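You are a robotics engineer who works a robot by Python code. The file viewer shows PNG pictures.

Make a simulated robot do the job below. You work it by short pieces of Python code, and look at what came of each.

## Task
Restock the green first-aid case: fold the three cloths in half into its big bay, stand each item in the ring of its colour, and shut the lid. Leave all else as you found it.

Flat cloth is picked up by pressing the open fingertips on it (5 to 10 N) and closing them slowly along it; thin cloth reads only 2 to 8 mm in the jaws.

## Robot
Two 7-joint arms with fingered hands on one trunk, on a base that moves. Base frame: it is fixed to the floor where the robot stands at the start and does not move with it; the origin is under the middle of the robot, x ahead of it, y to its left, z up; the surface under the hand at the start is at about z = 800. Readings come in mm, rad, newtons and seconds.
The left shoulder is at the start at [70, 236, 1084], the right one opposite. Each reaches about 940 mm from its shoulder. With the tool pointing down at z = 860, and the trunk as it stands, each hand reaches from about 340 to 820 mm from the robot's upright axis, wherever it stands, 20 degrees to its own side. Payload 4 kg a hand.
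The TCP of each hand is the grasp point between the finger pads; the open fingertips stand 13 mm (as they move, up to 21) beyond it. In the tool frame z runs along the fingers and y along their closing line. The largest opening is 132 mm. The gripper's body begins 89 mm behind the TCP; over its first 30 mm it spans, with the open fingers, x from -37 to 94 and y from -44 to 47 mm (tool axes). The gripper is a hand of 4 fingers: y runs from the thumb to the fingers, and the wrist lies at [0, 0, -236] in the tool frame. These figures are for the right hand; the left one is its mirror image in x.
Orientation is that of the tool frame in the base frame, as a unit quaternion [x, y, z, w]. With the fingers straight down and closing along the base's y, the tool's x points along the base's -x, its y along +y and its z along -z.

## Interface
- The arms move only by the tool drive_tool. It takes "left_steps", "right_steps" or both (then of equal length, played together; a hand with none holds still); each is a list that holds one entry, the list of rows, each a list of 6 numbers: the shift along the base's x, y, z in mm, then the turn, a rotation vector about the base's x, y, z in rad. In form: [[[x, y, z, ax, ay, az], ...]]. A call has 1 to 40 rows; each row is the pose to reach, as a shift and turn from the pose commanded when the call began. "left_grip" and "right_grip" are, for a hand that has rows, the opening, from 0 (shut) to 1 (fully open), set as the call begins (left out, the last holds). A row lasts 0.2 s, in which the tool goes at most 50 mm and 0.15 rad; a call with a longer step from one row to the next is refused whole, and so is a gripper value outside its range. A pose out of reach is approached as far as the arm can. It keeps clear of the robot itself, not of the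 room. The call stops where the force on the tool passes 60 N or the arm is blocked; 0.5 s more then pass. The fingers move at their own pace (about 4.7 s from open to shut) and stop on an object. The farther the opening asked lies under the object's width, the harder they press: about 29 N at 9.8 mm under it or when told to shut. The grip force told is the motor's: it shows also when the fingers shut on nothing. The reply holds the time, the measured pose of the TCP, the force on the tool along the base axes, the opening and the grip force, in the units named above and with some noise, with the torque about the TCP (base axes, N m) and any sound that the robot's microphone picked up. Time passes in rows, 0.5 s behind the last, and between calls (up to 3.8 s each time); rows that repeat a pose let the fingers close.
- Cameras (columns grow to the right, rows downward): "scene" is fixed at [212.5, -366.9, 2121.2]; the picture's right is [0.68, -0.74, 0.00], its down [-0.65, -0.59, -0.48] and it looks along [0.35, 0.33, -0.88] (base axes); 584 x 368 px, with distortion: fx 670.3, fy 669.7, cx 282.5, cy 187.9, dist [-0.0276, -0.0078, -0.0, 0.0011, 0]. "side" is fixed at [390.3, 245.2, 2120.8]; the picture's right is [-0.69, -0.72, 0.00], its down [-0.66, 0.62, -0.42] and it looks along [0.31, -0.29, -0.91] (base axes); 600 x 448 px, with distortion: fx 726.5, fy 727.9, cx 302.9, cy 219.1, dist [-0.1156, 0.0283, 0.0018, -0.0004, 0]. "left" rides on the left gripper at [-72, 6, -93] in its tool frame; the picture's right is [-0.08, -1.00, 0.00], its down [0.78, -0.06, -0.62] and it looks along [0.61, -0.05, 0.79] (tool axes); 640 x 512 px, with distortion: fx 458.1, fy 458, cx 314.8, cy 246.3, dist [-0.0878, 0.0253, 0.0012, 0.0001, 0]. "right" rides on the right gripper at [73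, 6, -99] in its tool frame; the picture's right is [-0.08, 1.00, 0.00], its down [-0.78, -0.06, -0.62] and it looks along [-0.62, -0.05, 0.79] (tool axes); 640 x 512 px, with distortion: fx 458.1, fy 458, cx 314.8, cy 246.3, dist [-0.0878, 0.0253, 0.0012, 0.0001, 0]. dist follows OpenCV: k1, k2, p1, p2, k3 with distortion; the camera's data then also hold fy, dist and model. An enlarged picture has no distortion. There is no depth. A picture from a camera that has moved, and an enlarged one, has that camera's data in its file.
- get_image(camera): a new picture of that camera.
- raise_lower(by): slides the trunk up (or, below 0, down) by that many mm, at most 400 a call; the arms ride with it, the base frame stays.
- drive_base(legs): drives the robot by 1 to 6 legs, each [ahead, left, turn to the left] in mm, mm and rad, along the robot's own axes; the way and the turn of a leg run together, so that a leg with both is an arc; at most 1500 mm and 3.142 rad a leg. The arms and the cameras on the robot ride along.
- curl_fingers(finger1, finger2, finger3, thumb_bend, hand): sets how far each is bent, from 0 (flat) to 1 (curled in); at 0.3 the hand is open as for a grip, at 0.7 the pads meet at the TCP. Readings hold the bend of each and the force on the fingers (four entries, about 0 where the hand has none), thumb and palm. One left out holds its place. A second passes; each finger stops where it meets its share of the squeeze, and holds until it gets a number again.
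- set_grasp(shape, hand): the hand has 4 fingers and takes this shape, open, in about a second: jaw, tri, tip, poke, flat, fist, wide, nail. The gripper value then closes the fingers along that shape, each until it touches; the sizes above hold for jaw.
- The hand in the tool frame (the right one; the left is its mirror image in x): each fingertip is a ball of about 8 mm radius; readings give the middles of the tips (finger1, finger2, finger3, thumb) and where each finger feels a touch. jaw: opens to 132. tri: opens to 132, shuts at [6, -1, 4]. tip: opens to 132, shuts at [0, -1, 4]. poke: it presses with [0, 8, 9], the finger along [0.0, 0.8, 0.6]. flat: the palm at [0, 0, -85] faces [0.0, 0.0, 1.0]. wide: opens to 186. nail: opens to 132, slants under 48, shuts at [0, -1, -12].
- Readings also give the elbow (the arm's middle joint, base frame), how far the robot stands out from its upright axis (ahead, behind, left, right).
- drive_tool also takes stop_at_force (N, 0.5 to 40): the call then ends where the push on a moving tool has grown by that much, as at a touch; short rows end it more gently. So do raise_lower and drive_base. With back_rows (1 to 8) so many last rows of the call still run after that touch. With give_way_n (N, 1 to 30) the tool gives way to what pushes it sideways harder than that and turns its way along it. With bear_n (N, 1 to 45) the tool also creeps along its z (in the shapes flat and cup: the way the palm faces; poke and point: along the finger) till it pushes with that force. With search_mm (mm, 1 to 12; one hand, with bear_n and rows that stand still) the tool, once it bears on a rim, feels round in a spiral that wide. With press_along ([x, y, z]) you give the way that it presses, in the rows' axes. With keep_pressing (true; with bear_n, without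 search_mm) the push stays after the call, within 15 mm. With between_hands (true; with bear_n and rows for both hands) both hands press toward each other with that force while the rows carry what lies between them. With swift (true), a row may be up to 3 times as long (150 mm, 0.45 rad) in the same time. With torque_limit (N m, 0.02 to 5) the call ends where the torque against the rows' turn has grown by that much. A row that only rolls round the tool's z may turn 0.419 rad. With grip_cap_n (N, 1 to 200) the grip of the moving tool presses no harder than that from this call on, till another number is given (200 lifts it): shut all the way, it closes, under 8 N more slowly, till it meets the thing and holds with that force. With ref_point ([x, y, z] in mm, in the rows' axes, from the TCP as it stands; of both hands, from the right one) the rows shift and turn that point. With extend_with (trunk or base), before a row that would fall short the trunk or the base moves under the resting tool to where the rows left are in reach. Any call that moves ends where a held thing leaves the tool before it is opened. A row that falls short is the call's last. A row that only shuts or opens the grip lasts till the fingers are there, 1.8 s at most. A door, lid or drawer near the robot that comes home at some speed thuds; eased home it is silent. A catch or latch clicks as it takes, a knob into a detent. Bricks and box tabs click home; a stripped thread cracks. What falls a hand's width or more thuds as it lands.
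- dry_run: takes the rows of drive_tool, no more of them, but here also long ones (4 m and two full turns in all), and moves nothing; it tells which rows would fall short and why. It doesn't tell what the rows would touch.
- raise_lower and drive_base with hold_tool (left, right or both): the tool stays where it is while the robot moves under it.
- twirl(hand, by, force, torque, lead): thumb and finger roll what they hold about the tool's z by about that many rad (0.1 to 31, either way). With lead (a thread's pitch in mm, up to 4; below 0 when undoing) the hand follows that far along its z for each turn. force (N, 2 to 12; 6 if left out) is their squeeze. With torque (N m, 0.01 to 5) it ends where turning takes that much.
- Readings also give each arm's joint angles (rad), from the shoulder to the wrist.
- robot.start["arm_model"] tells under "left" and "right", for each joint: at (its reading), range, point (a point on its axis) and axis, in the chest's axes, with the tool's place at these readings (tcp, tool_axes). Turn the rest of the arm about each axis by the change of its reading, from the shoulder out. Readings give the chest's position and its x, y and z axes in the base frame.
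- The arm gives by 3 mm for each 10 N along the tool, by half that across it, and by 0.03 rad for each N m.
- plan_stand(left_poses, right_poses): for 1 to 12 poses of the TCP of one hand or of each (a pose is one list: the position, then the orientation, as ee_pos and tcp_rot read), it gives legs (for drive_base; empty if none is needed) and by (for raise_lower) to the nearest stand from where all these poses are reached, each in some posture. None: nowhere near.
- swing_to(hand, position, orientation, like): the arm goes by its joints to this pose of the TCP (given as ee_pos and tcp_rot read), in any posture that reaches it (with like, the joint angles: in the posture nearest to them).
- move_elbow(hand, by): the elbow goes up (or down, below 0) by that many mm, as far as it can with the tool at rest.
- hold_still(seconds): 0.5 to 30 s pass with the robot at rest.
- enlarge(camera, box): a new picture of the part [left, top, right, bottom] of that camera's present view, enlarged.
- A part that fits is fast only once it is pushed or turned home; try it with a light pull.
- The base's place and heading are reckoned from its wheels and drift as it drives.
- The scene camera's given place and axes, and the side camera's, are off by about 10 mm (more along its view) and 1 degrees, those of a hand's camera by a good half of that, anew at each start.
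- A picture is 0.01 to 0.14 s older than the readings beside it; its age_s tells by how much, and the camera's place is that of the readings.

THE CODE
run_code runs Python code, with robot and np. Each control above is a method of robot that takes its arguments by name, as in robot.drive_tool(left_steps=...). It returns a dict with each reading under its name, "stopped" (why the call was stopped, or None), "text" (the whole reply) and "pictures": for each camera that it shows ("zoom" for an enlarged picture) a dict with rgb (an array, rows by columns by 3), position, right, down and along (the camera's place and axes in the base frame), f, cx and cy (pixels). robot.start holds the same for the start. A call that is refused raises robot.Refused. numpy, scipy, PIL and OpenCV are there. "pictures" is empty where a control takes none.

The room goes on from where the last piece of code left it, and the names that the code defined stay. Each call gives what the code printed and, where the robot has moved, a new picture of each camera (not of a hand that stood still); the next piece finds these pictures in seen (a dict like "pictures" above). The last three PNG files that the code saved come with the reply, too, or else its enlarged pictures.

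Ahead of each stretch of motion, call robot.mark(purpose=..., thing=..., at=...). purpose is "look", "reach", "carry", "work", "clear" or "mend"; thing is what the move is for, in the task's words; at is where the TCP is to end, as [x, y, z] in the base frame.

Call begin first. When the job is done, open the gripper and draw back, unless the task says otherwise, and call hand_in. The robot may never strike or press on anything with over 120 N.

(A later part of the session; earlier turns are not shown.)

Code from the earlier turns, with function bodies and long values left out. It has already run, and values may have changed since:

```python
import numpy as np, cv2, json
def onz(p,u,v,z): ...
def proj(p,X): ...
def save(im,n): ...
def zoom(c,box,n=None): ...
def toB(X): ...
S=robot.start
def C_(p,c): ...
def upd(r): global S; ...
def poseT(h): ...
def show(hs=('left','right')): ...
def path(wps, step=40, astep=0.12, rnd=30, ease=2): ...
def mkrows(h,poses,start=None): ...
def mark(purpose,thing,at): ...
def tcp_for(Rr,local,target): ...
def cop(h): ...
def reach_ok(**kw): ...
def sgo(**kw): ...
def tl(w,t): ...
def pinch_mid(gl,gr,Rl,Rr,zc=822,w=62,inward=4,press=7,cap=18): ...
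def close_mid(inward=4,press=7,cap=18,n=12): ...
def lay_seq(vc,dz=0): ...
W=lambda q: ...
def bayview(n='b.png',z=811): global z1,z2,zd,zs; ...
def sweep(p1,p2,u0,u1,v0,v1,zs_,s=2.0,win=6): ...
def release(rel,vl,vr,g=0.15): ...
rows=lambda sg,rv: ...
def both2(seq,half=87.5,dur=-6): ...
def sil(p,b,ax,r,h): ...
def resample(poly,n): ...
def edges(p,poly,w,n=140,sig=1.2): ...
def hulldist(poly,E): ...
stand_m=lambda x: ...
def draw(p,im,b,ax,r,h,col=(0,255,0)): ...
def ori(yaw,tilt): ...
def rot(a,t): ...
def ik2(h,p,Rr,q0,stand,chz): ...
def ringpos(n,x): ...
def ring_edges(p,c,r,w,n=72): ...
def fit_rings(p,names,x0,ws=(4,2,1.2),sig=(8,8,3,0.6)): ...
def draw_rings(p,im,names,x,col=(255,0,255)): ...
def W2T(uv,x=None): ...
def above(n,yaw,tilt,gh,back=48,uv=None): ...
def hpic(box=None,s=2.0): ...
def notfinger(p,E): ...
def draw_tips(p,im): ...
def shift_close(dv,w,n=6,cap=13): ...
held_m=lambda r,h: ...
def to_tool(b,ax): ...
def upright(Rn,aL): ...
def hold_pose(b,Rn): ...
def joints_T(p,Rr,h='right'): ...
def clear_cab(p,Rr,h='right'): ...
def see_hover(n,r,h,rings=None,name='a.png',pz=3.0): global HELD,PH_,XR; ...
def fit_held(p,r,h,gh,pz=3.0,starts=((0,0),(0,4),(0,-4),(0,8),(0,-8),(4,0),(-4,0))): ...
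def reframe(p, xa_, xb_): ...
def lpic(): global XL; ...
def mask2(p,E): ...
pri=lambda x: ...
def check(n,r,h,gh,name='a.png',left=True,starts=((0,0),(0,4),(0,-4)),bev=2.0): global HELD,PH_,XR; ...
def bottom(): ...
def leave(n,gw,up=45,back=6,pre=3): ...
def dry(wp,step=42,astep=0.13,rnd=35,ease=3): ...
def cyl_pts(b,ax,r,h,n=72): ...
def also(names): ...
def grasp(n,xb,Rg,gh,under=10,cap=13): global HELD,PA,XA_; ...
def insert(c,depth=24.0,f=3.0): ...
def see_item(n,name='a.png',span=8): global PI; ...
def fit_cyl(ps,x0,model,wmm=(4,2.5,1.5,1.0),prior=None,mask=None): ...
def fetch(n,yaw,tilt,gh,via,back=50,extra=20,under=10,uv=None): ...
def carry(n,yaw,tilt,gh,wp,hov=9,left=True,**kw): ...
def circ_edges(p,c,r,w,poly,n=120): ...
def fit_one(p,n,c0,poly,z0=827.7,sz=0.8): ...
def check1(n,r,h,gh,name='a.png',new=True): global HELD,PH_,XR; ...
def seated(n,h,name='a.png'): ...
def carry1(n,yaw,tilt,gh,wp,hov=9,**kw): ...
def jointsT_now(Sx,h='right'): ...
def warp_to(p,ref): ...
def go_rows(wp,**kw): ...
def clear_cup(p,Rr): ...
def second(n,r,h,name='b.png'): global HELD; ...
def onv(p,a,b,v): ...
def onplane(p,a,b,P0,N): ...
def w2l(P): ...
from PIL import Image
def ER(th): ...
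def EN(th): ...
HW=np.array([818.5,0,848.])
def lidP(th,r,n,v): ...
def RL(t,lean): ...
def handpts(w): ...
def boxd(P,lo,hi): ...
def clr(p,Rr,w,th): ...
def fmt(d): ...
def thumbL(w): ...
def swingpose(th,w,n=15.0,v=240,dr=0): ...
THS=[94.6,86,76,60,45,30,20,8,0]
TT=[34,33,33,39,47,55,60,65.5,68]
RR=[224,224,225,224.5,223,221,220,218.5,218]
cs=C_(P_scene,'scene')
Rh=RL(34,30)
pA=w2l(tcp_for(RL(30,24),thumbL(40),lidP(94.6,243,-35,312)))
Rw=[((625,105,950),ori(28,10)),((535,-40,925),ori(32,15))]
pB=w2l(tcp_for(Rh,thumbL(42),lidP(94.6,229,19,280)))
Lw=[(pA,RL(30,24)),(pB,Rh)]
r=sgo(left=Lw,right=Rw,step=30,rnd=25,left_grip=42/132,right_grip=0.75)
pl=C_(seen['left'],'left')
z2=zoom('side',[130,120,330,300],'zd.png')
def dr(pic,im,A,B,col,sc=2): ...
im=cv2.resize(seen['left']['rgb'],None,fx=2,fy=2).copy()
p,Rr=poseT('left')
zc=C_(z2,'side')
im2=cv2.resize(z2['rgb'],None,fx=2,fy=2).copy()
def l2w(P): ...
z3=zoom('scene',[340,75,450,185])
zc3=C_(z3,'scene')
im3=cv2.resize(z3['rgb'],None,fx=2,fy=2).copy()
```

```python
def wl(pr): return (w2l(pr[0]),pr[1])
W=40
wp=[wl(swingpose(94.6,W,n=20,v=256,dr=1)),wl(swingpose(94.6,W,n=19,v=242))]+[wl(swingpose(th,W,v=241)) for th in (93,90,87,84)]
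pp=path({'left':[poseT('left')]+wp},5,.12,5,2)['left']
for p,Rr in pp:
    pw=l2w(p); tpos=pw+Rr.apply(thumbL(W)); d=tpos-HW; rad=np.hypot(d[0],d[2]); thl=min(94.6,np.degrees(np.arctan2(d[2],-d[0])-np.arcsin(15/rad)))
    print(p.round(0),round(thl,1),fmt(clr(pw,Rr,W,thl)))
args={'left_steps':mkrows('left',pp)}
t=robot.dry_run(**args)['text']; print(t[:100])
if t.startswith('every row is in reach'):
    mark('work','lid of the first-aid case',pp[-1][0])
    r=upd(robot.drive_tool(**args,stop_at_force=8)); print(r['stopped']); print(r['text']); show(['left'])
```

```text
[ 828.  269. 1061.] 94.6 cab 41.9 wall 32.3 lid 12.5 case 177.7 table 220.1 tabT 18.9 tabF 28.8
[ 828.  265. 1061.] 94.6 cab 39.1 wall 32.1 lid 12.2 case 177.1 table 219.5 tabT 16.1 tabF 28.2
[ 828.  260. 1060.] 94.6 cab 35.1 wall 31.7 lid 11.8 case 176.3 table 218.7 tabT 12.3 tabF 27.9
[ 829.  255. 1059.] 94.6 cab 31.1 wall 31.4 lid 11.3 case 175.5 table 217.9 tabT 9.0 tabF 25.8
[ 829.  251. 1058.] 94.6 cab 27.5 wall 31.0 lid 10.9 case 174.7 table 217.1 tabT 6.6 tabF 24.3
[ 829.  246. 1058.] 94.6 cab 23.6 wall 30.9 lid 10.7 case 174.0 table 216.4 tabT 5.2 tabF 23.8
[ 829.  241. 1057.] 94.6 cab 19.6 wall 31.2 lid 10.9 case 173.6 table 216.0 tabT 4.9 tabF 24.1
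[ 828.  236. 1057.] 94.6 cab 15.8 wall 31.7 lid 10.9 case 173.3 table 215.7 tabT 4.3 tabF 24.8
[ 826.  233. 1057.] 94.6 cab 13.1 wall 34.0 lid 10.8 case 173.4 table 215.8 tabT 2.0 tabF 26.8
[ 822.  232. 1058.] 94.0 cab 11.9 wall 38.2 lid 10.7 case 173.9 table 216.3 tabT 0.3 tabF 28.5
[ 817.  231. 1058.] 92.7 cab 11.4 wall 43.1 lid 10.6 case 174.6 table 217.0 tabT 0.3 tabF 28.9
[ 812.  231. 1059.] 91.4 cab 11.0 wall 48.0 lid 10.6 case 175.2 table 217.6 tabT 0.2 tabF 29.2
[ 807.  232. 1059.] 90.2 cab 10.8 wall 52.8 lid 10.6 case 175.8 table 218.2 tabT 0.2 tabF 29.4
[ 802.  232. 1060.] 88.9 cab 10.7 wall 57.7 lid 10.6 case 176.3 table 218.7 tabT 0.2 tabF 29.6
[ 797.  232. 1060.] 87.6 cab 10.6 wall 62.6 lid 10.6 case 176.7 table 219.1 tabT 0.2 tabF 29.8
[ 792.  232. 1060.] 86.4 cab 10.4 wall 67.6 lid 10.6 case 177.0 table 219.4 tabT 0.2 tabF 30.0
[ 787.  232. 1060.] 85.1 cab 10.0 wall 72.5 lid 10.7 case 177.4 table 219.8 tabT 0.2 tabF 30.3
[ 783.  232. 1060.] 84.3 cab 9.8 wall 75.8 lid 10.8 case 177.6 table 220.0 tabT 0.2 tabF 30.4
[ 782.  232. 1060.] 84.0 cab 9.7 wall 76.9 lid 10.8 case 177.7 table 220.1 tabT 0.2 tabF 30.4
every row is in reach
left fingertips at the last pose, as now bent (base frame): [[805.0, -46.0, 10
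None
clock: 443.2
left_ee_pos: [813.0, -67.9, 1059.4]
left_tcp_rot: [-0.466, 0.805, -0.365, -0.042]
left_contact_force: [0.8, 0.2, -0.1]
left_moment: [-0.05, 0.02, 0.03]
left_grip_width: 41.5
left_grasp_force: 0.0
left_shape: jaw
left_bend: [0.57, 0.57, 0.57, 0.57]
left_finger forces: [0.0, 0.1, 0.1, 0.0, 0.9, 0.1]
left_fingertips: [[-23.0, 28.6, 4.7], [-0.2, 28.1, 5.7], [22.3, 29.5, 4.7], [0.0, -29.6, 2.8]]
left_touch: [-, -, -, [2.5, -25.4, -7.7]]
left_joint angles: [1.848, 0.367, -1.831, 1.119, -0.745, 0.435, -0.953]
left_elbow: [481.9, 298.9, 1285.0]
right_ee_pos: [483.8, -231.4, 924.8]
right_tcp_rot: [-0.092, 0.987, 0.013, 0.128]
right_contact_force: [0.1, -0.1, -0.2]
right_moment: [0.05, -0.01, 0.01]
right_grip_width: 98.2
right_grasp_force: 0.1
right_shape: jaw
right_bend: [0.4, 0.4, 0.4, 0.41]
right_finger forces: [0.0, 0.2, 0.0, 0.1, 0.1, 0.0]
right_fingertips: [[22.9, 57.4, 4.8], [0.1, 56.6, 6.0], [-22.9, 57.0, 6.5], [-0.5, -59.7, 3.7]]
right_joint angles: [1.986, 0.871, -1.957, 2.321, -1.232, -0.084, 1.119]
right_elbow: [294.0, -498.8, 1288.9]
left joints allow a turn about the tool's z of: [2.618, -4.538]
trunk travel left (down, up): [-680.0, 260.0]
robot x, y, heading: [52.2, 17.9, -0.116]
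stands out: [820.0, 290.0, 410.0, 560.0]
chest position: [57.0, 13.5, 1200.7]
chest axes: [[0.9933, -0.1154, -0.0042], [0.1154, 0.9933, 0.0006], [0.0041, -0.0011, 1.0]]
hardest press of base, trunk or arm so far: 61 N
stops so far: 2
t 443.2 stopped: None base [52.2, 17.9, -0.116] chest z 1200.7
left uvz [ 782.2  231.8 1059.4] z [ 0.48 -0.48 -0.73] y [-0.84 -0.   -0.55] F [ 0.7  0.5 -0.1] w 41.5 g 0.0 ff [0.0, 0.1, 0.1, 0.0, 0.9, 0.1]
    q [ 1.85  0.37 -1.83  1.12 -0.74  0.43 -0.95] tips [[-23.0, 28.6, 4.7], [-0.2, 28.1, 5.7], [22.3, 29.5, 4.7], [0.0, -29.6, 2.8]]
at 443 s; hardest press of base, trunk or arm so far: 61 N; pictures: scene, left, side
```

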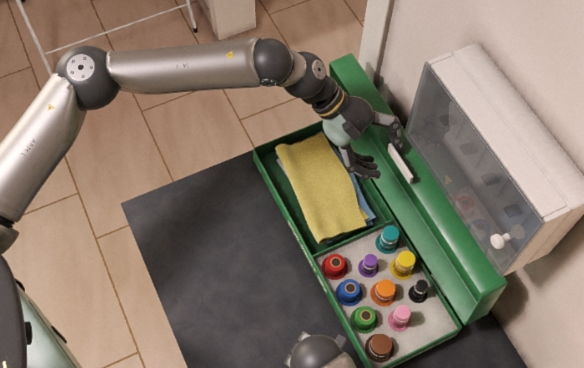

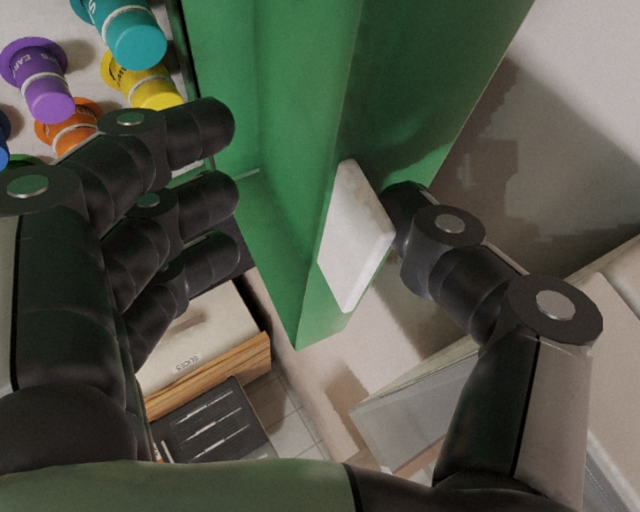

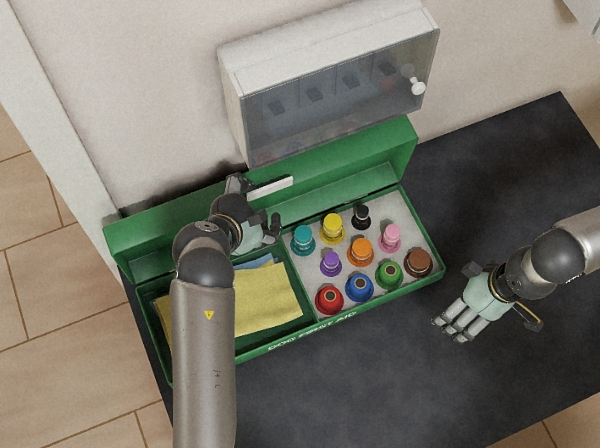

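```python
LE=[30,30,20,11,6,2,1,0,0]
def LEf(th): return np.interp(-th,[-94.6,-84,-80,-76,-70,-60,-45,-30,0],[30,28.6,25,20,14,9,4,1,0])
def swingpose(th,w,n=15.0,v=240,dr=0):
    f=lambda A_:np.interp(-th,-np.array(THS),A_)
    Rr=RL(f(TT),LEf(th)); return tcp_for(Rr,thumbL(w),lidP(th,f(RR)+dr,n,v)),Rr
ths=[83.2,81.7,79.7,77.3,74.6,71.6,68.2,64.4,60.2,55.8,51.3,46.8,42.3,37.8,33.3,29,25,21.4,18.2,15.6,13.6,12.4,12]
ws=[36,30.5,25,19.5,14,9]+[9]*30
pp=[wl(swingpose(th,w,v=240.5)) for th,w in zip(ths,ws)]
prev=poseT('left')
for th,w,(p,Rr) in zip(ths,ws,pp):
    print(th,w,p.round(0),round(np.linalg.norm(p-prev[0]),1),round((Rr*prev[1].inv()).magnitude(),3),fmt(clr(l2w(p),Rr,w,th))); prev=(p,Rr)
args={'left_steps':mkrows('left',pp)}
full=pp+[wl(swingpose(th,9,v=240.5)) for th in (8,4,0,-2)]
t=robot.dry_run(left_steps=mkrows('left',full))['text']; print(t)
```

```text
83.2 36 [ 781.  231. 1061.] 2.3 0.021 cab 8.8 wall 80.1 lid 10.9 case 180.1 table 222.5 tabT 0.2 tabF 26.6
81.7 30.5 [ 777.  231. 1062.] 3.8 0.024 cab 9.2 wall 86.1 lid 11.0 case 183.4 table 225.8 tabT 0.2 tabF 21.6
79.7 25 [ 772.  231. 1063.] 5.7 0.033 cab 12.0 wall 94.1 lid 11.2 case 186.4 table 228.8 tabT 0.2 tabF 17.1
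77.3 19.5 [ 765.  231. 1064.] 7.2 0.052 cab 17.6 wall 103.7 lid 9.8 case 189.3 table 231.7 tabT 0.2 tabF 13.2
74.6 14 [ 756.  231. 1064.] 8.2 0.054 cab 26.3 wall 114.6 lid 6.1 case 191.2 table 233.6 tabT 0.1 tabF 9.5
71.6 9 [ 747.  231. 1062.] 9.5 0.056 cab 37.6 wall 126.8 lid 3.9 case 191.8 table 234.2 tabT 0.1 tabF 5.1
68.2 9 [ 734.  231. 1058.] 13.4 0.049 cab 51.3 wall 140.4 lid 5.5 case 188.2 table 230.6 tabT 0.1 tabF 5.3
64.4 9 [ 721.  231. 1052.] 14.9 0.041 cab 66.9 wall 155.2 lid 7.1 case 182.5 table 224.9 tabT 0.1 tabF 5.6
60.2 9 [ 706.  231. 1045.] 16.5 0.046 cab 84.2 wall 171.0 lid 8.8 case 175.1 table 217.5 tabT 0.1 tabF 5.9
55.8 9 [ 691.  231. 1036.] 17.3 0.048 cab 102.5 wall 187.2 lid 9.9 case 165.2 table 207.6 tabT 0.1 tabF 6.0
51.3 9 [ 677.  231. 1026.] 17.7 0.049 cab 121.0 wall 203.1 lid 10.1 case 153.8 table 196.2 tabT 0.0 tabF 6.2
46.8 9 [ 663.  231. 1014.] 17.7 0.049 cab 139.3 wall 218.1 lid 9.7 case 141.3 table 183.7 tabT 0.0 tabF 6.2
42.3 9 [ 651.  231. 1002.] 17.7 0.046 cab 157.2 wall 232.0 lid 9.1 case 127.7 table 170.1 tabT 0.0 tabF 6.3
37.8 9 [640. 231. 988.] 17.6 0.045 cab 174.9 wall 245.0 lid 8.5 case 113.3 table 155.4 tabT -0.0 tabF 6.3
33.3 9 [629. 231. 974.] 17.6 0.045 cab 192.3 wall 255.9 lid 7.9 case 99.2 table 139.9 tabT -0.0 tabF 6.2
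29 9 [621. 231. 959.] 16.8 0.041 cab 208.5 wall 265.0 lid 7.4 case 85.9 table 124.4 tabT -0.0 tabF 6.2
25 9 [613. 231. 946.] 15.6 0.035 cab 223.3 wall 272.6 lid 7.0 case 74.1 table 109.5 tabT -0.1 tabF 6.1
21.4 9 [608. 231. 933.] 14.0 0.031 cab 236.3 wall 278.6 lid 6.6 case 63.4 table 95.7 tabT -0.1 tabF 6.0
18.2 9 [603. 231. 921.] 12.5 0.027 cab 247.6 wall 283.2 lid 6.3 case 53.8 table 83.2 tabT -0.1 tabF 5.8
15.6 9 [600. 231. 911.] 10.1 0.021 cab 256.6 wall 286.4 lid 6.0 case 46.0 table 72.9 tabT -0.1 tabF 5.7
13.6 9 [598. 231. 904.] 7.8 0.016 cab 263.4 wall 288.6 lid 5.7 case 40.0 table 65.0 tabT -0.1 tabF 5.6
12.4 9 [597. 231. 899.] 4.7 0.01 cab 267.5 wall 289.8 lid 5.6 case 36.3 table 60.2 tabT -0.1 tabF 5.5
12 9 [597. 231. 898.] 1.6 0.003 cab 268.8 wall 290.1 lid 5.5 case 35.1 table 58.6 tabT -0.1 tabF 5.5
every row is in reach
left fingertips at the last pose, as now bent (base frame): [[637.0, 25.0, 816.0], [630.0, 3.0, 816.0], [620.0, -18.0, 816.0], [648.0, -4.0, 871.0]]
at 443 s; hardest press of base, trunk or arm so far: 61 N; pictures: scene, side
```

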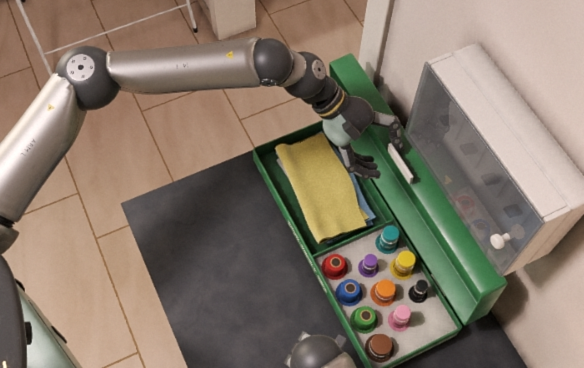

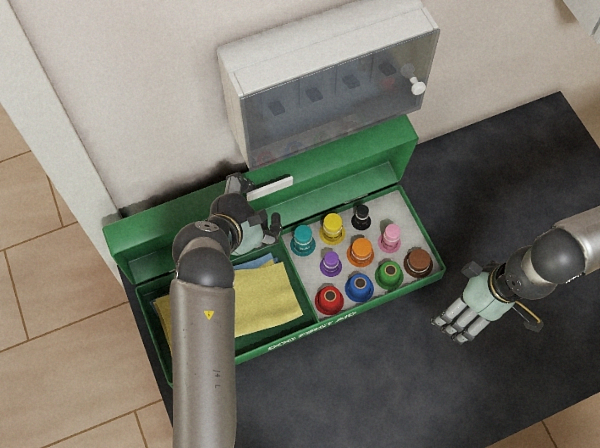

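```python
mark('work','lid of the first-aid case',pp[-1][0])
r=upd(robot.drive_tool(**args,left_grip=9/132,grip_cap_n=8)); print(r['stopped']); print(r['text']); show(['left'])
```

```text
stopped in row 22 (left hand): the held thing left the tool; the commanded pose is now the measured one
clock: 447.7
left_ee_pos: [640.9, -1.7, 903.8]
left_tcp_rot: [-0.481, 0.706, -0.43, 0.291]
left_contact_force: [-0.3, 0.4, -1.3]
left_moment: [-0.05, -0.07, 0.02]
left_grip_width: 11.5
left_grasp_force: 0.1
left_shape: jaw
left_bend: [0.68, 0.65, 0.66, 0.66]
left_finger forces: [0.0, 0.2, 0.9, 0.0, 0.1, 0.0]
left_fingertips: [[-23.0, 11.8, 4.0], [0.4, 15.1, 6.2], [22.9, 13.7, 6.7], [-0.6, -15.3, 1.9]]
left_touch: [-, -, [23.2, 8.1, 3.6], -]
left_joint angles: [1.819, 0.461, -2.367, 2.171, -0.204, -1.171, -0.754]
left_elbow: [478.9, 338.1, 1256.8]
right_ee_pos: [483.9, -231.5, 924.7]
right_tcp_rot: [-0.091, 0.988, 0.013, 0.128]
right_contact_force: [0.0, -0.1, 0.0]
right_moment: [0.04, -0.01, 0.01]
right_grip_width: 98.2
right_grasp_force: 0.1
right_shape: jaw
right_bend: [0.4, 0.4, 0.4, 0.41]
right_finger forces: [0.1, 0.1, 0.0, 0.0, 0.0, 0.1]
right_fingertips: [[22.9, 57.4, 4.8], [0.1, 56.6, 6.0], [-22.9, 57.0, 6.5], [-0.5, -59.7, 3.7]]
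right_joint angles: [1.986, 0.871, -1.957, 2.318, -1.232, -0.084, 1.117]
right_elbow: [294.0, -498.8, 1288.9]
left joints allow a turn about the tool's z of: [2.793, -6.283]
trunk travel left (down, up): [-680.0, 260.0]
robot x, y, heading: [52.2, 17.9, -0.116]
stands out: [610.0, 290.0, 450.0, 560.0]
chest position: [56.5, 13.5, 1200.5]
chest axes: [[0.9933, -0.1154, -0.0037], [0.1154, 0.9933, 0.0007], [0.0036, -0.0011, 1.0]]
hardest press of base, trunk or arm so far: 61 N
stops so far: 2
stopped in row 22 (left hand): the held thing left the tool; the commanded pose is now the measured one
t 447.7 stopped: stopped in row 22 (left hand): the held thing left the tool; the commanded pose is now the measured one base [52.2, 17.9, -0.116] chest z 1200.5
left uvz [597.8 231.  903.8] z [ 0.89 -0.01 -0.46] y [-0.46 -0.   -0.89] F [-0.4  0.3 -1.3] w 11.5 g 0.1 ff [0.0, 0.2, 0.9, 0.0, 0.1, 0.0]
    q [ 1.82  0.46 -2.37  2.17 -0.2  -1.17 -0.75] tips [[-23.0, 11.8, 4.0], [0.4, 15.1, 6.2], [22.9, 13.7, 6.7], [-0.6, -15.3, 1.9]]
at 448 s; hardest press of base, trunk or arm so far: 61 N; pictures: scene, left, side
```

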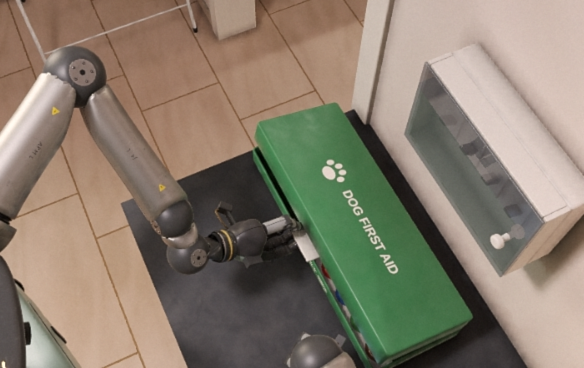

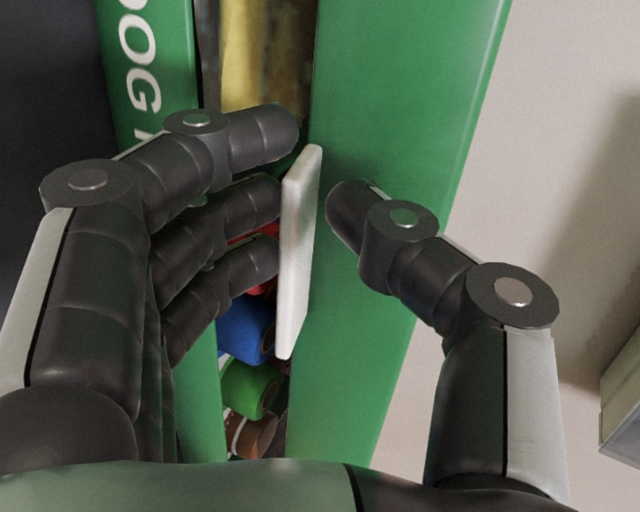

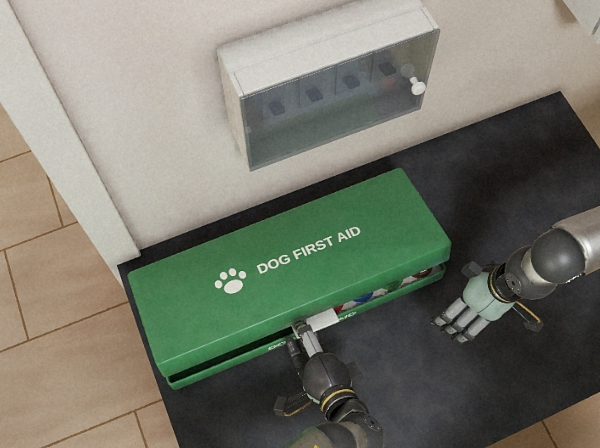

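```python
pl=C_(seen['left'],'left'); p,Rr=poseT('left')
tc=l2w(p+Rr.apply([23.2,8.1,3.6])); d=tc-HW; rad=np.hypot(d[0],d[2]); thn=np.degrees(np.arctan2(d[2],-d[0])-np.arcsin(1.5/rad)); print('touch r',rad,'theta',thn)
for tp in S['left_fingertips']:
    X=l2w(p+Rr.apply(tp)); print(((X-HW)@ER(thn)).round(1),((X-HW)@EN(thn)).round(1),X[1].round(1))
im=cv2.resize(seen['left']['rgb'],None,fx=2,fy=2).copy()
for a,b in [((205,1.5,253),(234,1.5,253)),((234,1.5,253),(234,1.5,174)),((234,1.5,253),(234,6,253)),((205,6,253),(234,6,253)),((205,6,174),(234,6,174)),((204,0,400),(204,0,-60)),((204,51,400),(204,51,-60))]:
    dr(pl,im,w2l(lidP(thn,*a)),w2l(lidP(thn,*b)),(255,0,0))
for a,b in [((616,400,845),(616,-60,845)),((616,400,803),(616,-60,803))]: dr(pl,im,w2l(a),w2l(b),(0,0,255))
for tp in S['left_fingertips']:
    X=toB(p+Rr.apply(tp)); px=proj(pl,X)[0]; d=np.linalg.norm(X-pl['position']); cv2.circle(im,tuple(np.round((px+.5)*2).astype(int)),int(2*458*8.5/d),(255,255,0),1)
save(im,'ov.png')
z2=zoom('side',[260,280,380,400]); zc=C_(z2,'side'); im2=cv2.resize(z2['rgb'],None,fx=2,fy=2).copy()
for tp in S['left_fingertips']:
    X=toB(l2w(p+Rr.apply(tp))); px=proj(zc,X)[0]; d=np.linalg.norm(X-zc['position']); cv2.circle(im2,tuple(np.round((px+.5)*2).astype(int)),int(2*zc['f']*8.5/d),(255,255,0),1)
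for a,b in [((205,6,253),(234,6,253)),((234,6,253),(234,6,174)),((204,0,400),(204,0,-60))]: dr(zc,im2,lidP(thn,*a),lidP(thn,*b),(255,0,0))
dr(zc,im2,np.array((616,400,845.)),np.array((616,-60,845.)),(0,0,255))
save(im2,'ov2.png')
Image.fromarray(robot.get_image(camera='right')['pictures']['right']['rgb']).save('r.png')
```

```text
touch r 225.51623115343506 theta 11.366805576729753
226.4 -2.3 263.4
225.0 -6.0 240.0
224.1 -4.7 217.5
220.8 24.4 241.1
at 448 s; hardest press of base, trunk or arm so far: 61 N; pictures: ov.png, ov2.png, r.png
```

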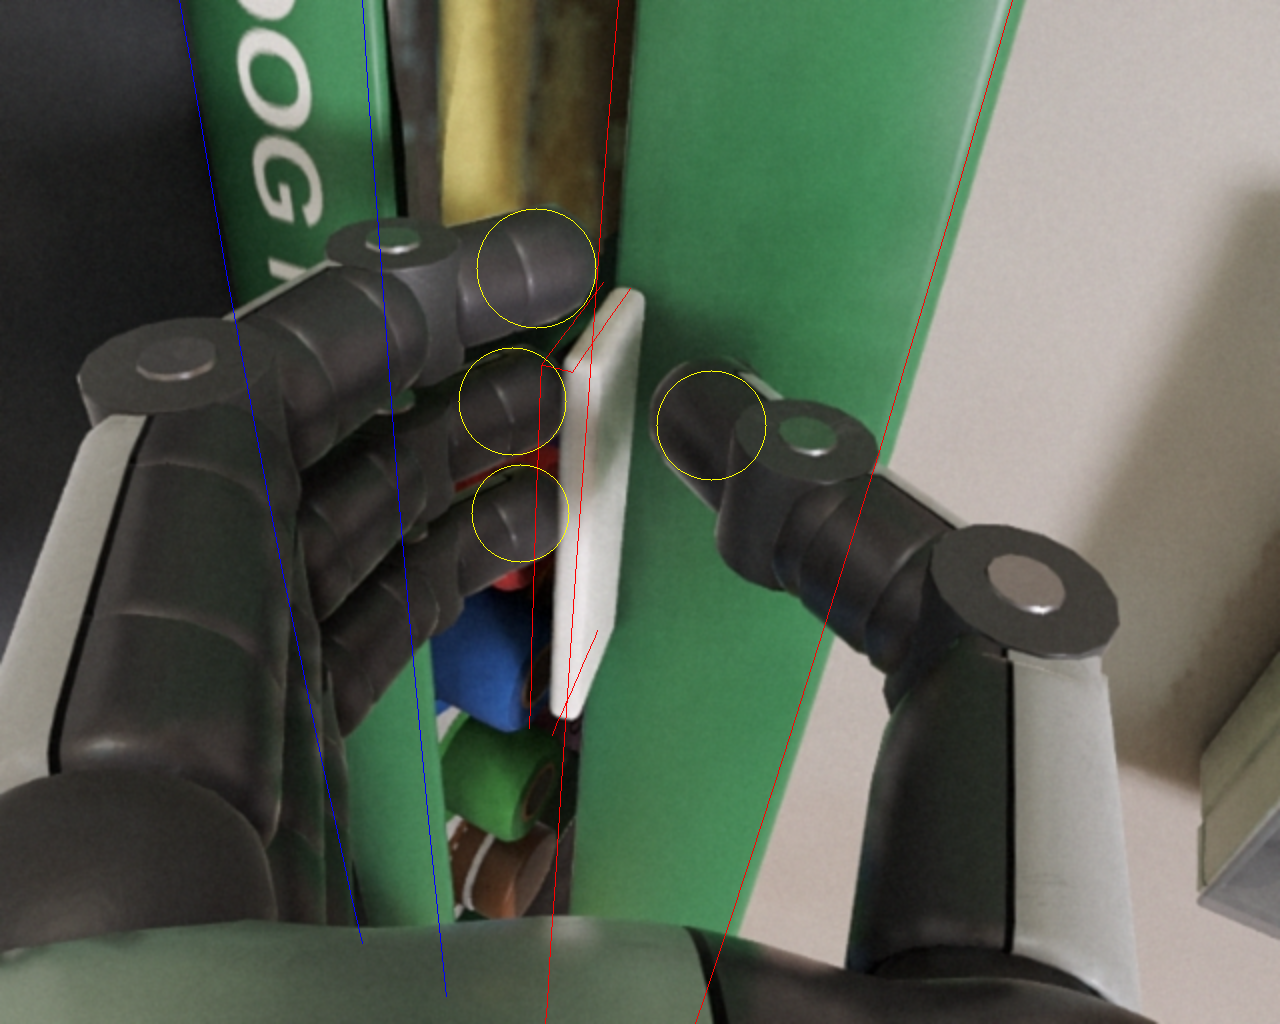

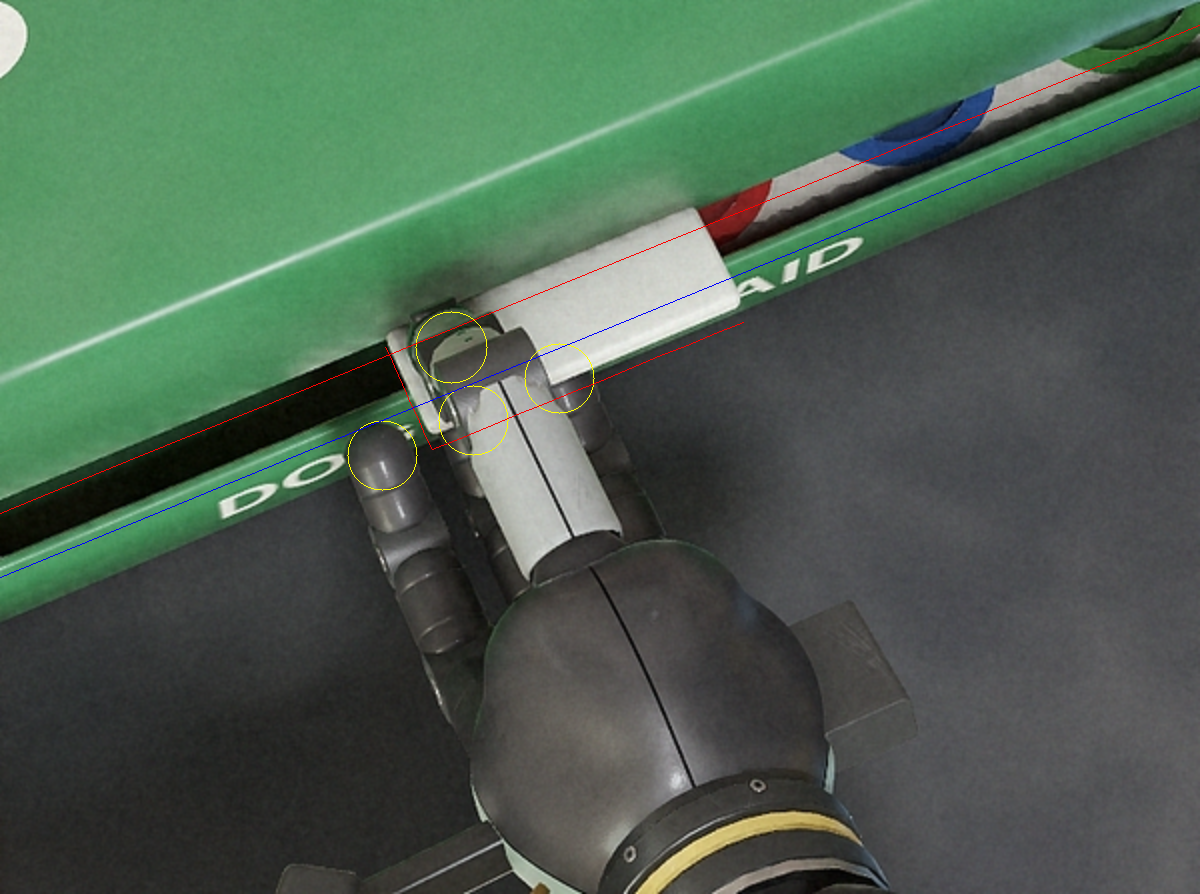

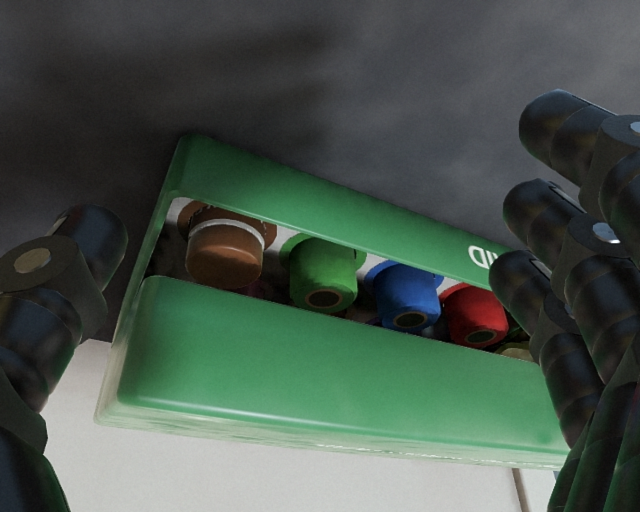

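```python
f3=np.array([22.9,13.7,6.7]); p0,R0=poseT('left')
seq=[(10.6,223.8),(9.4,223.2),(8.1,222.8),(6.8,222.5),(5.5,222.3),(4.3,222.2),(3.2,222),(2.3,222),(1.5,222),(0.9,222),(0.4,222),(0,222)]
pp=[]
for th,rr in seq:
    Rr=RL(np.interp(th,[0,11.4],[65.5,62.8]),0); pp.append((w2l(tcp_for(Rr,f3,lidP(th,rr,-4.7,217.5))),Rr))
for k in range(1,10): pp.append((pp[11][0]+[0,0,-1.6*k],pp[11][1]))
prev=p0
for p,Rr in pp:
    pw=l2w(p); print(p.round(1),round(np.linalg.norm(p-prev),1),'thumb',(pw+Rr.apply([-0.6,-15.3,1.9])).round(1),'table',round(clr(pw,Rr,11.5,0)['table'],1)); prev=p
```

```text
[597.6 231.  900.9] 2.9 thumb [606.5 241.  912.6] table 60.9
[597.4 231.  896.2] 4.7 thumb [606.3 241.  907.9] table 56.1
[597.1 231.  891.1] 5.1 thumb [605.9 241.  902.8] table 50.8
[596.7 231.  886. ] 5.1 thumb [605.5 241.  897.8] table 45.6
[596.4 231.  881. ] 5.1 thumb [605.1 241.  892.8] table 40.4
[596.1 231.  876.3] 4.7 thumb [604.7 241.  888.2] table 35.6
[596.1 231.  872. ] 4.3 thumb [604.6 241.  884. ] table 31.2
[595.9 231.  868.6] 3.5 thumb [604.4 241.  880.5] table 27.6
[595.8 231.  865.5] 3.1 thumb [604.3 241.  877.4] table 24.4
[595.8 231.  863.1] 2.3 thumb [604.2 241.  875.1] table 22.0
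[595.8 231.  861.2] 1.9 thumb [604.2 241.  873.2] table 20.0
[595.8 231.  859.6] 1.6 thumb [604.2 241.  871.7] table 18.4
[595.8 231.  858. ] 1.6 thumb [604.2 241.  870.1] table 16.8
[595.8 231.  856.4] 1.6 thumb [604.2 241.  868.5] table 15.2
[595.8 231.  854.8] 1.6 thumb [604.2 241.  866.9] table 13.6
[595.8 231.  853.2] 1.6 thumb [604.2 241.  865.3] table 12.0
[595.8 231.  851.6] 1.6 thumb [604.2 241.  863.7] table 10.4
[595.8 231.  850. ] 1.6 thumb [604.2 241.  862.1] table 8.8
[595.8 231.  848.4] 1.6 thumb [604.2 241.  860.5] table 7.2
[595.8 231.  846.8] 1.6 thumb [604.2 241.  858.9] table 5.6
[595.8 231.  845.2] 1.6 thumb [604.2 241.  857.3] table 4.0
at 448 s; hardest press of base, trunk or arm so far: 61 N; pictures: none, as the robot has not moved
```

```python
pp=pp[:-1]
args={'left_steps':mkrows('left',pp)}
t=robot.dry_run(**args)['text']; print(t[:60])
if t.startswith('every row is in reach'):
    mark('work','lid of the first-aid case',pp[-1][0])
    r=upd(robot.drive_tool(**args,stop_at_force=6)); print(r['stopped']); print('\n'.join(l for l in r['text'].split('\n') if not l.startswith('right'))); show(['left'])
    Image.fromarray(robot.get_image(camera='right')['pictures']['right']['rgb']).save('r.png')
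```

```text
every row is in reach
left fingertips at the last pose, as n
stopped in row 19 (left hand): the force on the tool changed by as much as was asked; the commanded pose now lies on the row's line, as far along as the tool got
clock: 452.0
left_ee_pos: [638.9, -0.9, 854.6]
left_tcp_rot: [-0.474, 0.692, -0.449, 0.307]
left_contact_force: [-0.6, 0.7, 3.0]
left_moment: [-0.11, -0.12, -0.02]
left_grip_width: 7.6
left_grasp_force: 0.1
left_shape: jaw
left_bend: [0.67, 0.68, 0.67, 0.68]
left_finger forces: [0.0, 0.0, 0.0, 0.0, 3.7, 0.0]
left_fingertips: [[-23.0, 11.8, 4.0], [0.5, 12.8, 4.9], [22.5, 13.0, 4.8], [-0.1, -14.3, 4.1]]
left_touch: [-, -, -, [-0.4, -7.0, 6.9]]
left_joint angles: [1.649, 0.386, -2.58, 2.059, 0.621, -1.225, -1.384]
left_elbow: [489.1, 316.9, 1199.9]
left joints allow a turn about the tool's z of: [1.745, -6.283]
trunk travel left (down, up): [-680.0, 260.0]
robot x, y, heading: [52.2, 17.9, -0.116]
stands out: [610.0, 290.0, 430.0, 560.0]
chest position: [55.6, 13.8, 1200.7]
chest axes: [[0.9933, -0.1154, -0.0029], [0.1154, 0.9933, 0.0005], [0.0028, -0.0009, 1.0]]
hardest press of base, trunk or arm so far: 61 N
stops so far: 2
stopped in row 19 (left hand): the force on the tool changed by as much as was asked; the commanded pose now lies on the row's line, as far along as the tool got
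t 452.0 stopped: stopped in row 19 (left hand): the force on the tool changed by as much as was asked; the commanded pose now lies on the row's line, as far along as the tool got base [52.2, 17.9, -0.116] chest z 1200.7
left uvz [595.7 231.  854.6] z [ 0.91  0.   -0.41] y [-0.41 -0.   -0.91] F [-0.8  0.4  3. ] w 7.6 g 0.1 ff [0.0, 0.0, 0.0, 0.0, 3.7, 0.0]
    q [ 1.65  0.39 -2.58  2.06  0.62 -1.23 -1.38] tips [[-23.0, 11.8, 4.0], [0.5, 12.8, 4.9], [22.5, 13.0, 4.8], [-0.1, -14.3, 4.1]]
at 452 s; hardest press of base, trunk or arm so far: 61 N; pictures: scene, left, side, r.png
```

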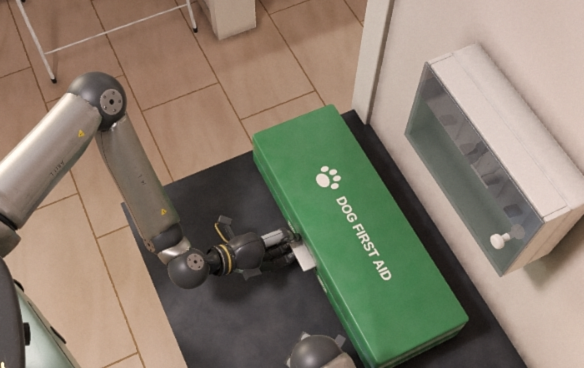

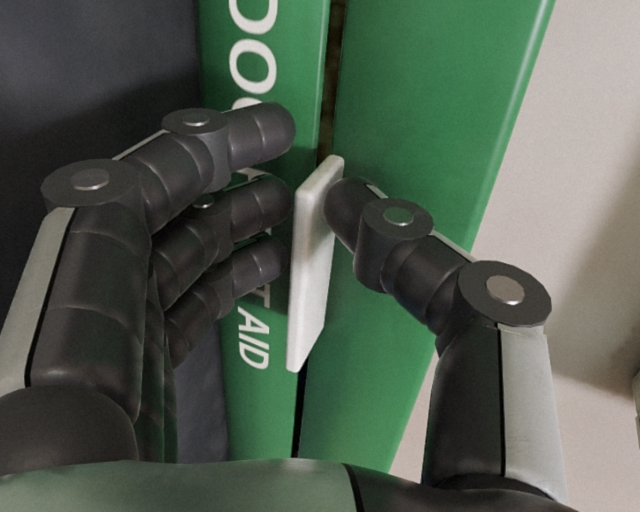

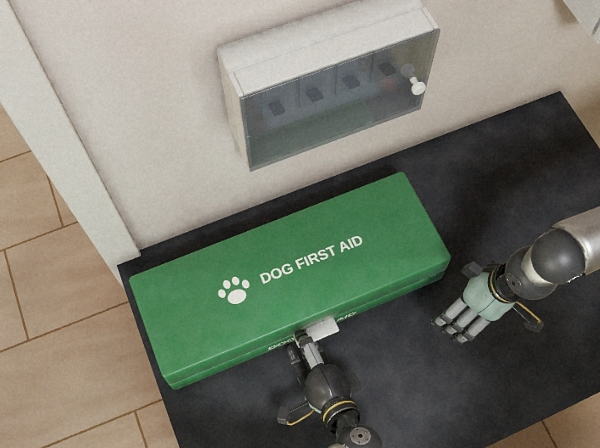

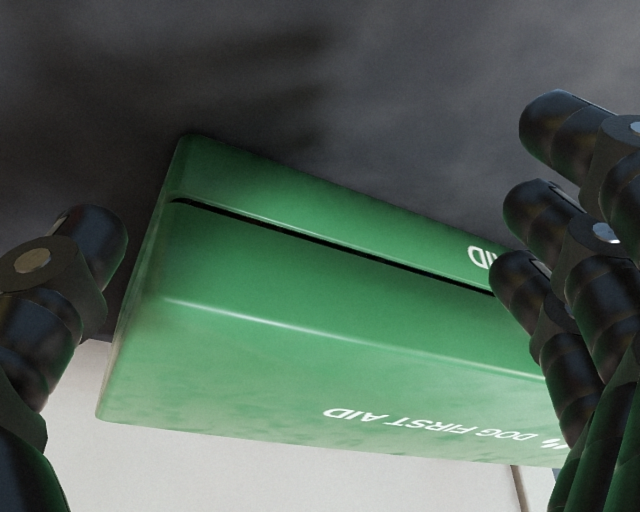

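```python
zs=zoom('scene',[370,290,480,368]); zd=zoom('side',[380,215,470,300]); zl=zoom('left',[260,0,400,150]); zr=zoom('right',[100,150,300,330])
def rs(a,h=600): return cv2.resize(a,(int(a.shape[1]*h/a.shape[0]),h),interpolation=cv2.INTER_CUBIC)
save(np.hstack([rs(zs['rgb']),rs(zd['rgb'])]),'a.png'); save(np.hstack([rs(zl['rgb']),rs(zr['rgb'])]),'b.png')
zl2=zoom('left',[240,330,380,470],'c.png')
print([z['rgb'].shape for z in (zs,zd,zl,zr)])
```

```text
[(372, 584, 3), (447, 600, 3), (512, 640, 3), (512, 640, 3)]
at 452 s; hardest press of base, trunk or arm so far: 61 N; pictures: a.png, b.png, c.png
```

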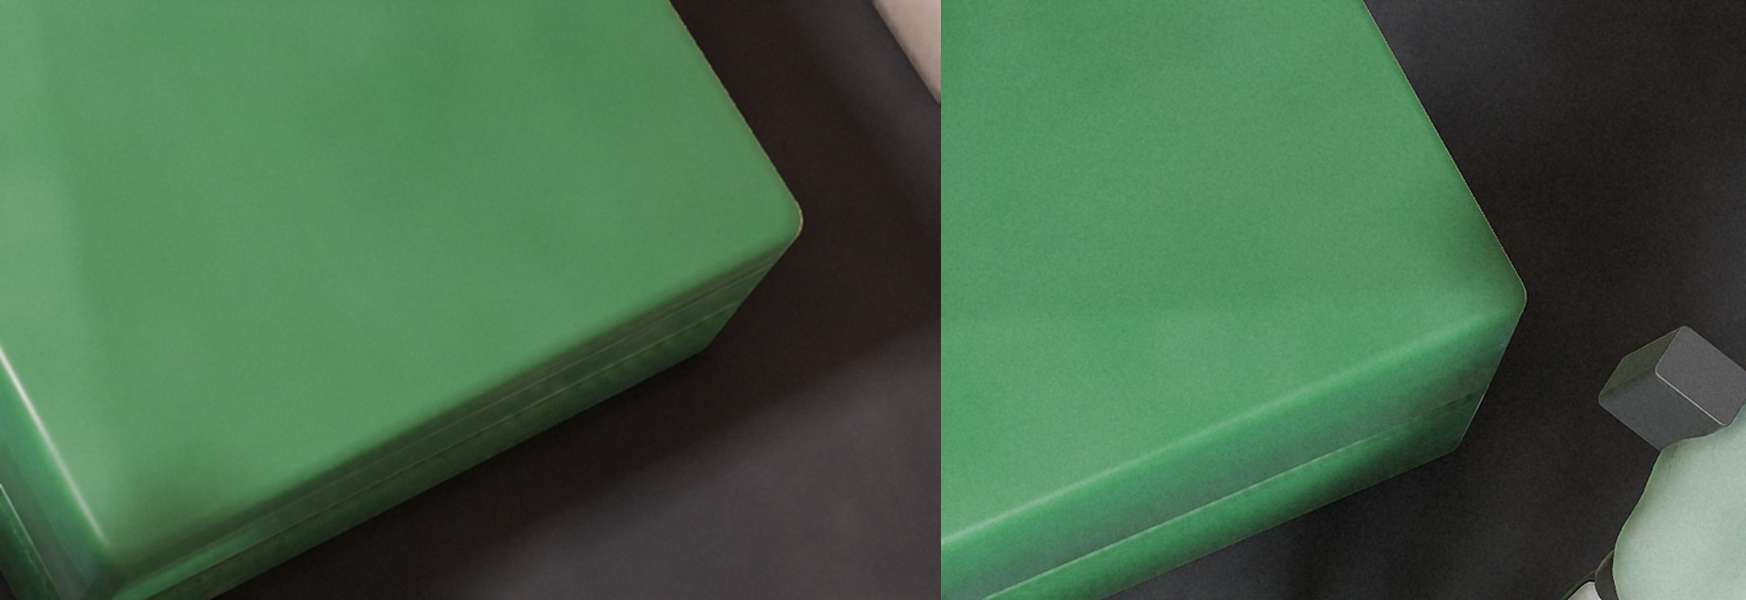

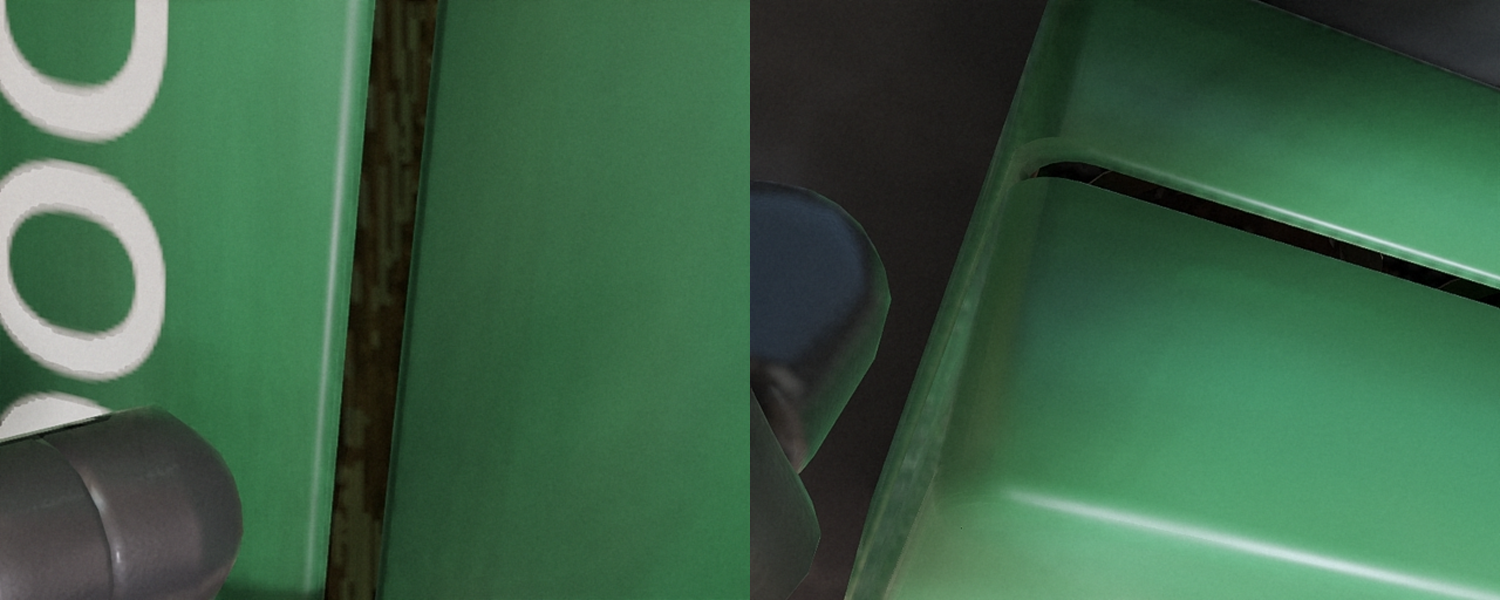

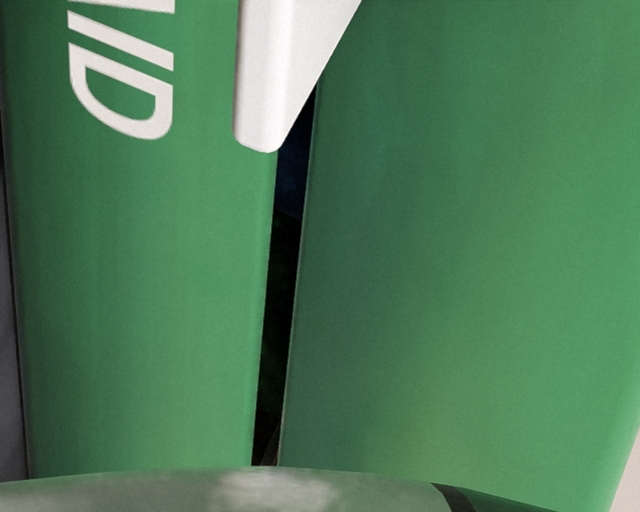

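```python
def edge_line(cam,box,A,B,nrm,half=9,n=40):
    z=zoom(cam,box); pc=C_(z,cam); g=z['rgb'].astype(float); G=g[...,1]-(g[...,0]+g[...,2])/2
    from scipy.ndimage import map_coordinates,gaussian_filter1d
    out=[]
    for s in np.linspace(0,1,n):
        P0=np.array(A)+(np.array(B)-np.array(A))*s; ds=np.arange(-half,half,0.1)
        px=proj(pc,toB(P0+ds[:,None]*np.array(nrm)))
        if px.min()<0 or px[:,0].max()>G.shape[1]-1 or px[:,1].max()>G.shape[0]-1: continue
        pr=gaussian_filter1d(map_coordinates(G,[px[:,1],px[:,0]],order=1),4,order=1,mode='nearest'); k=np.argmin(pr)
        out.append(P0+ds[k]*np.array(nrm))
    return np.array(out),z
def rfit(x,y):
    w=np.ones(len(x),bool)
    for i in range(4):
        c=np.polyfit(x[w],y[w],1); e=y-np.polyval(c,x); w=np.abs(e)<max(0.25,2*np.std(e[w]))
    return c,np.std(e[w]),w.sum()
E1,za=edge_line('scene',[240,85,350,155],(635,488,900),(800,488,900),(0,1,0))
E2,zb=edge_line('side',[95,265,205,385],(635,488,900),(800,488,900),(0,1,0))
for E in (E1,E2):
    c,sd,n=rfit(E[:,0]-718,E[:,1]); print(c,sd,n)
c1=rfit(E1[:,0]-718,E1[:,1])[0]; c2=rfit(E2[:,0]-718,E2[:,1])[0]
print('dz at middle',(c1[1]-c2[1])/0.52,'slope deg (front higher +)',-np.degrees((c1[0]-c2[0])/0.52))
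save(np.hstack([rs(za['rgb']),rs(zb['rgb'])]),'a.png')
```

```text
[ -0.   488.74] 0.03850543929803458 40
[  0.01 488.76] 0.05458976290371228 40
dz at middle -0.028871738017790867 slope deg (front higher +) 1.1047736438604445
at 452 s; hardest press of base, trunk or arm so far: 61 N; pictures: a.png
```

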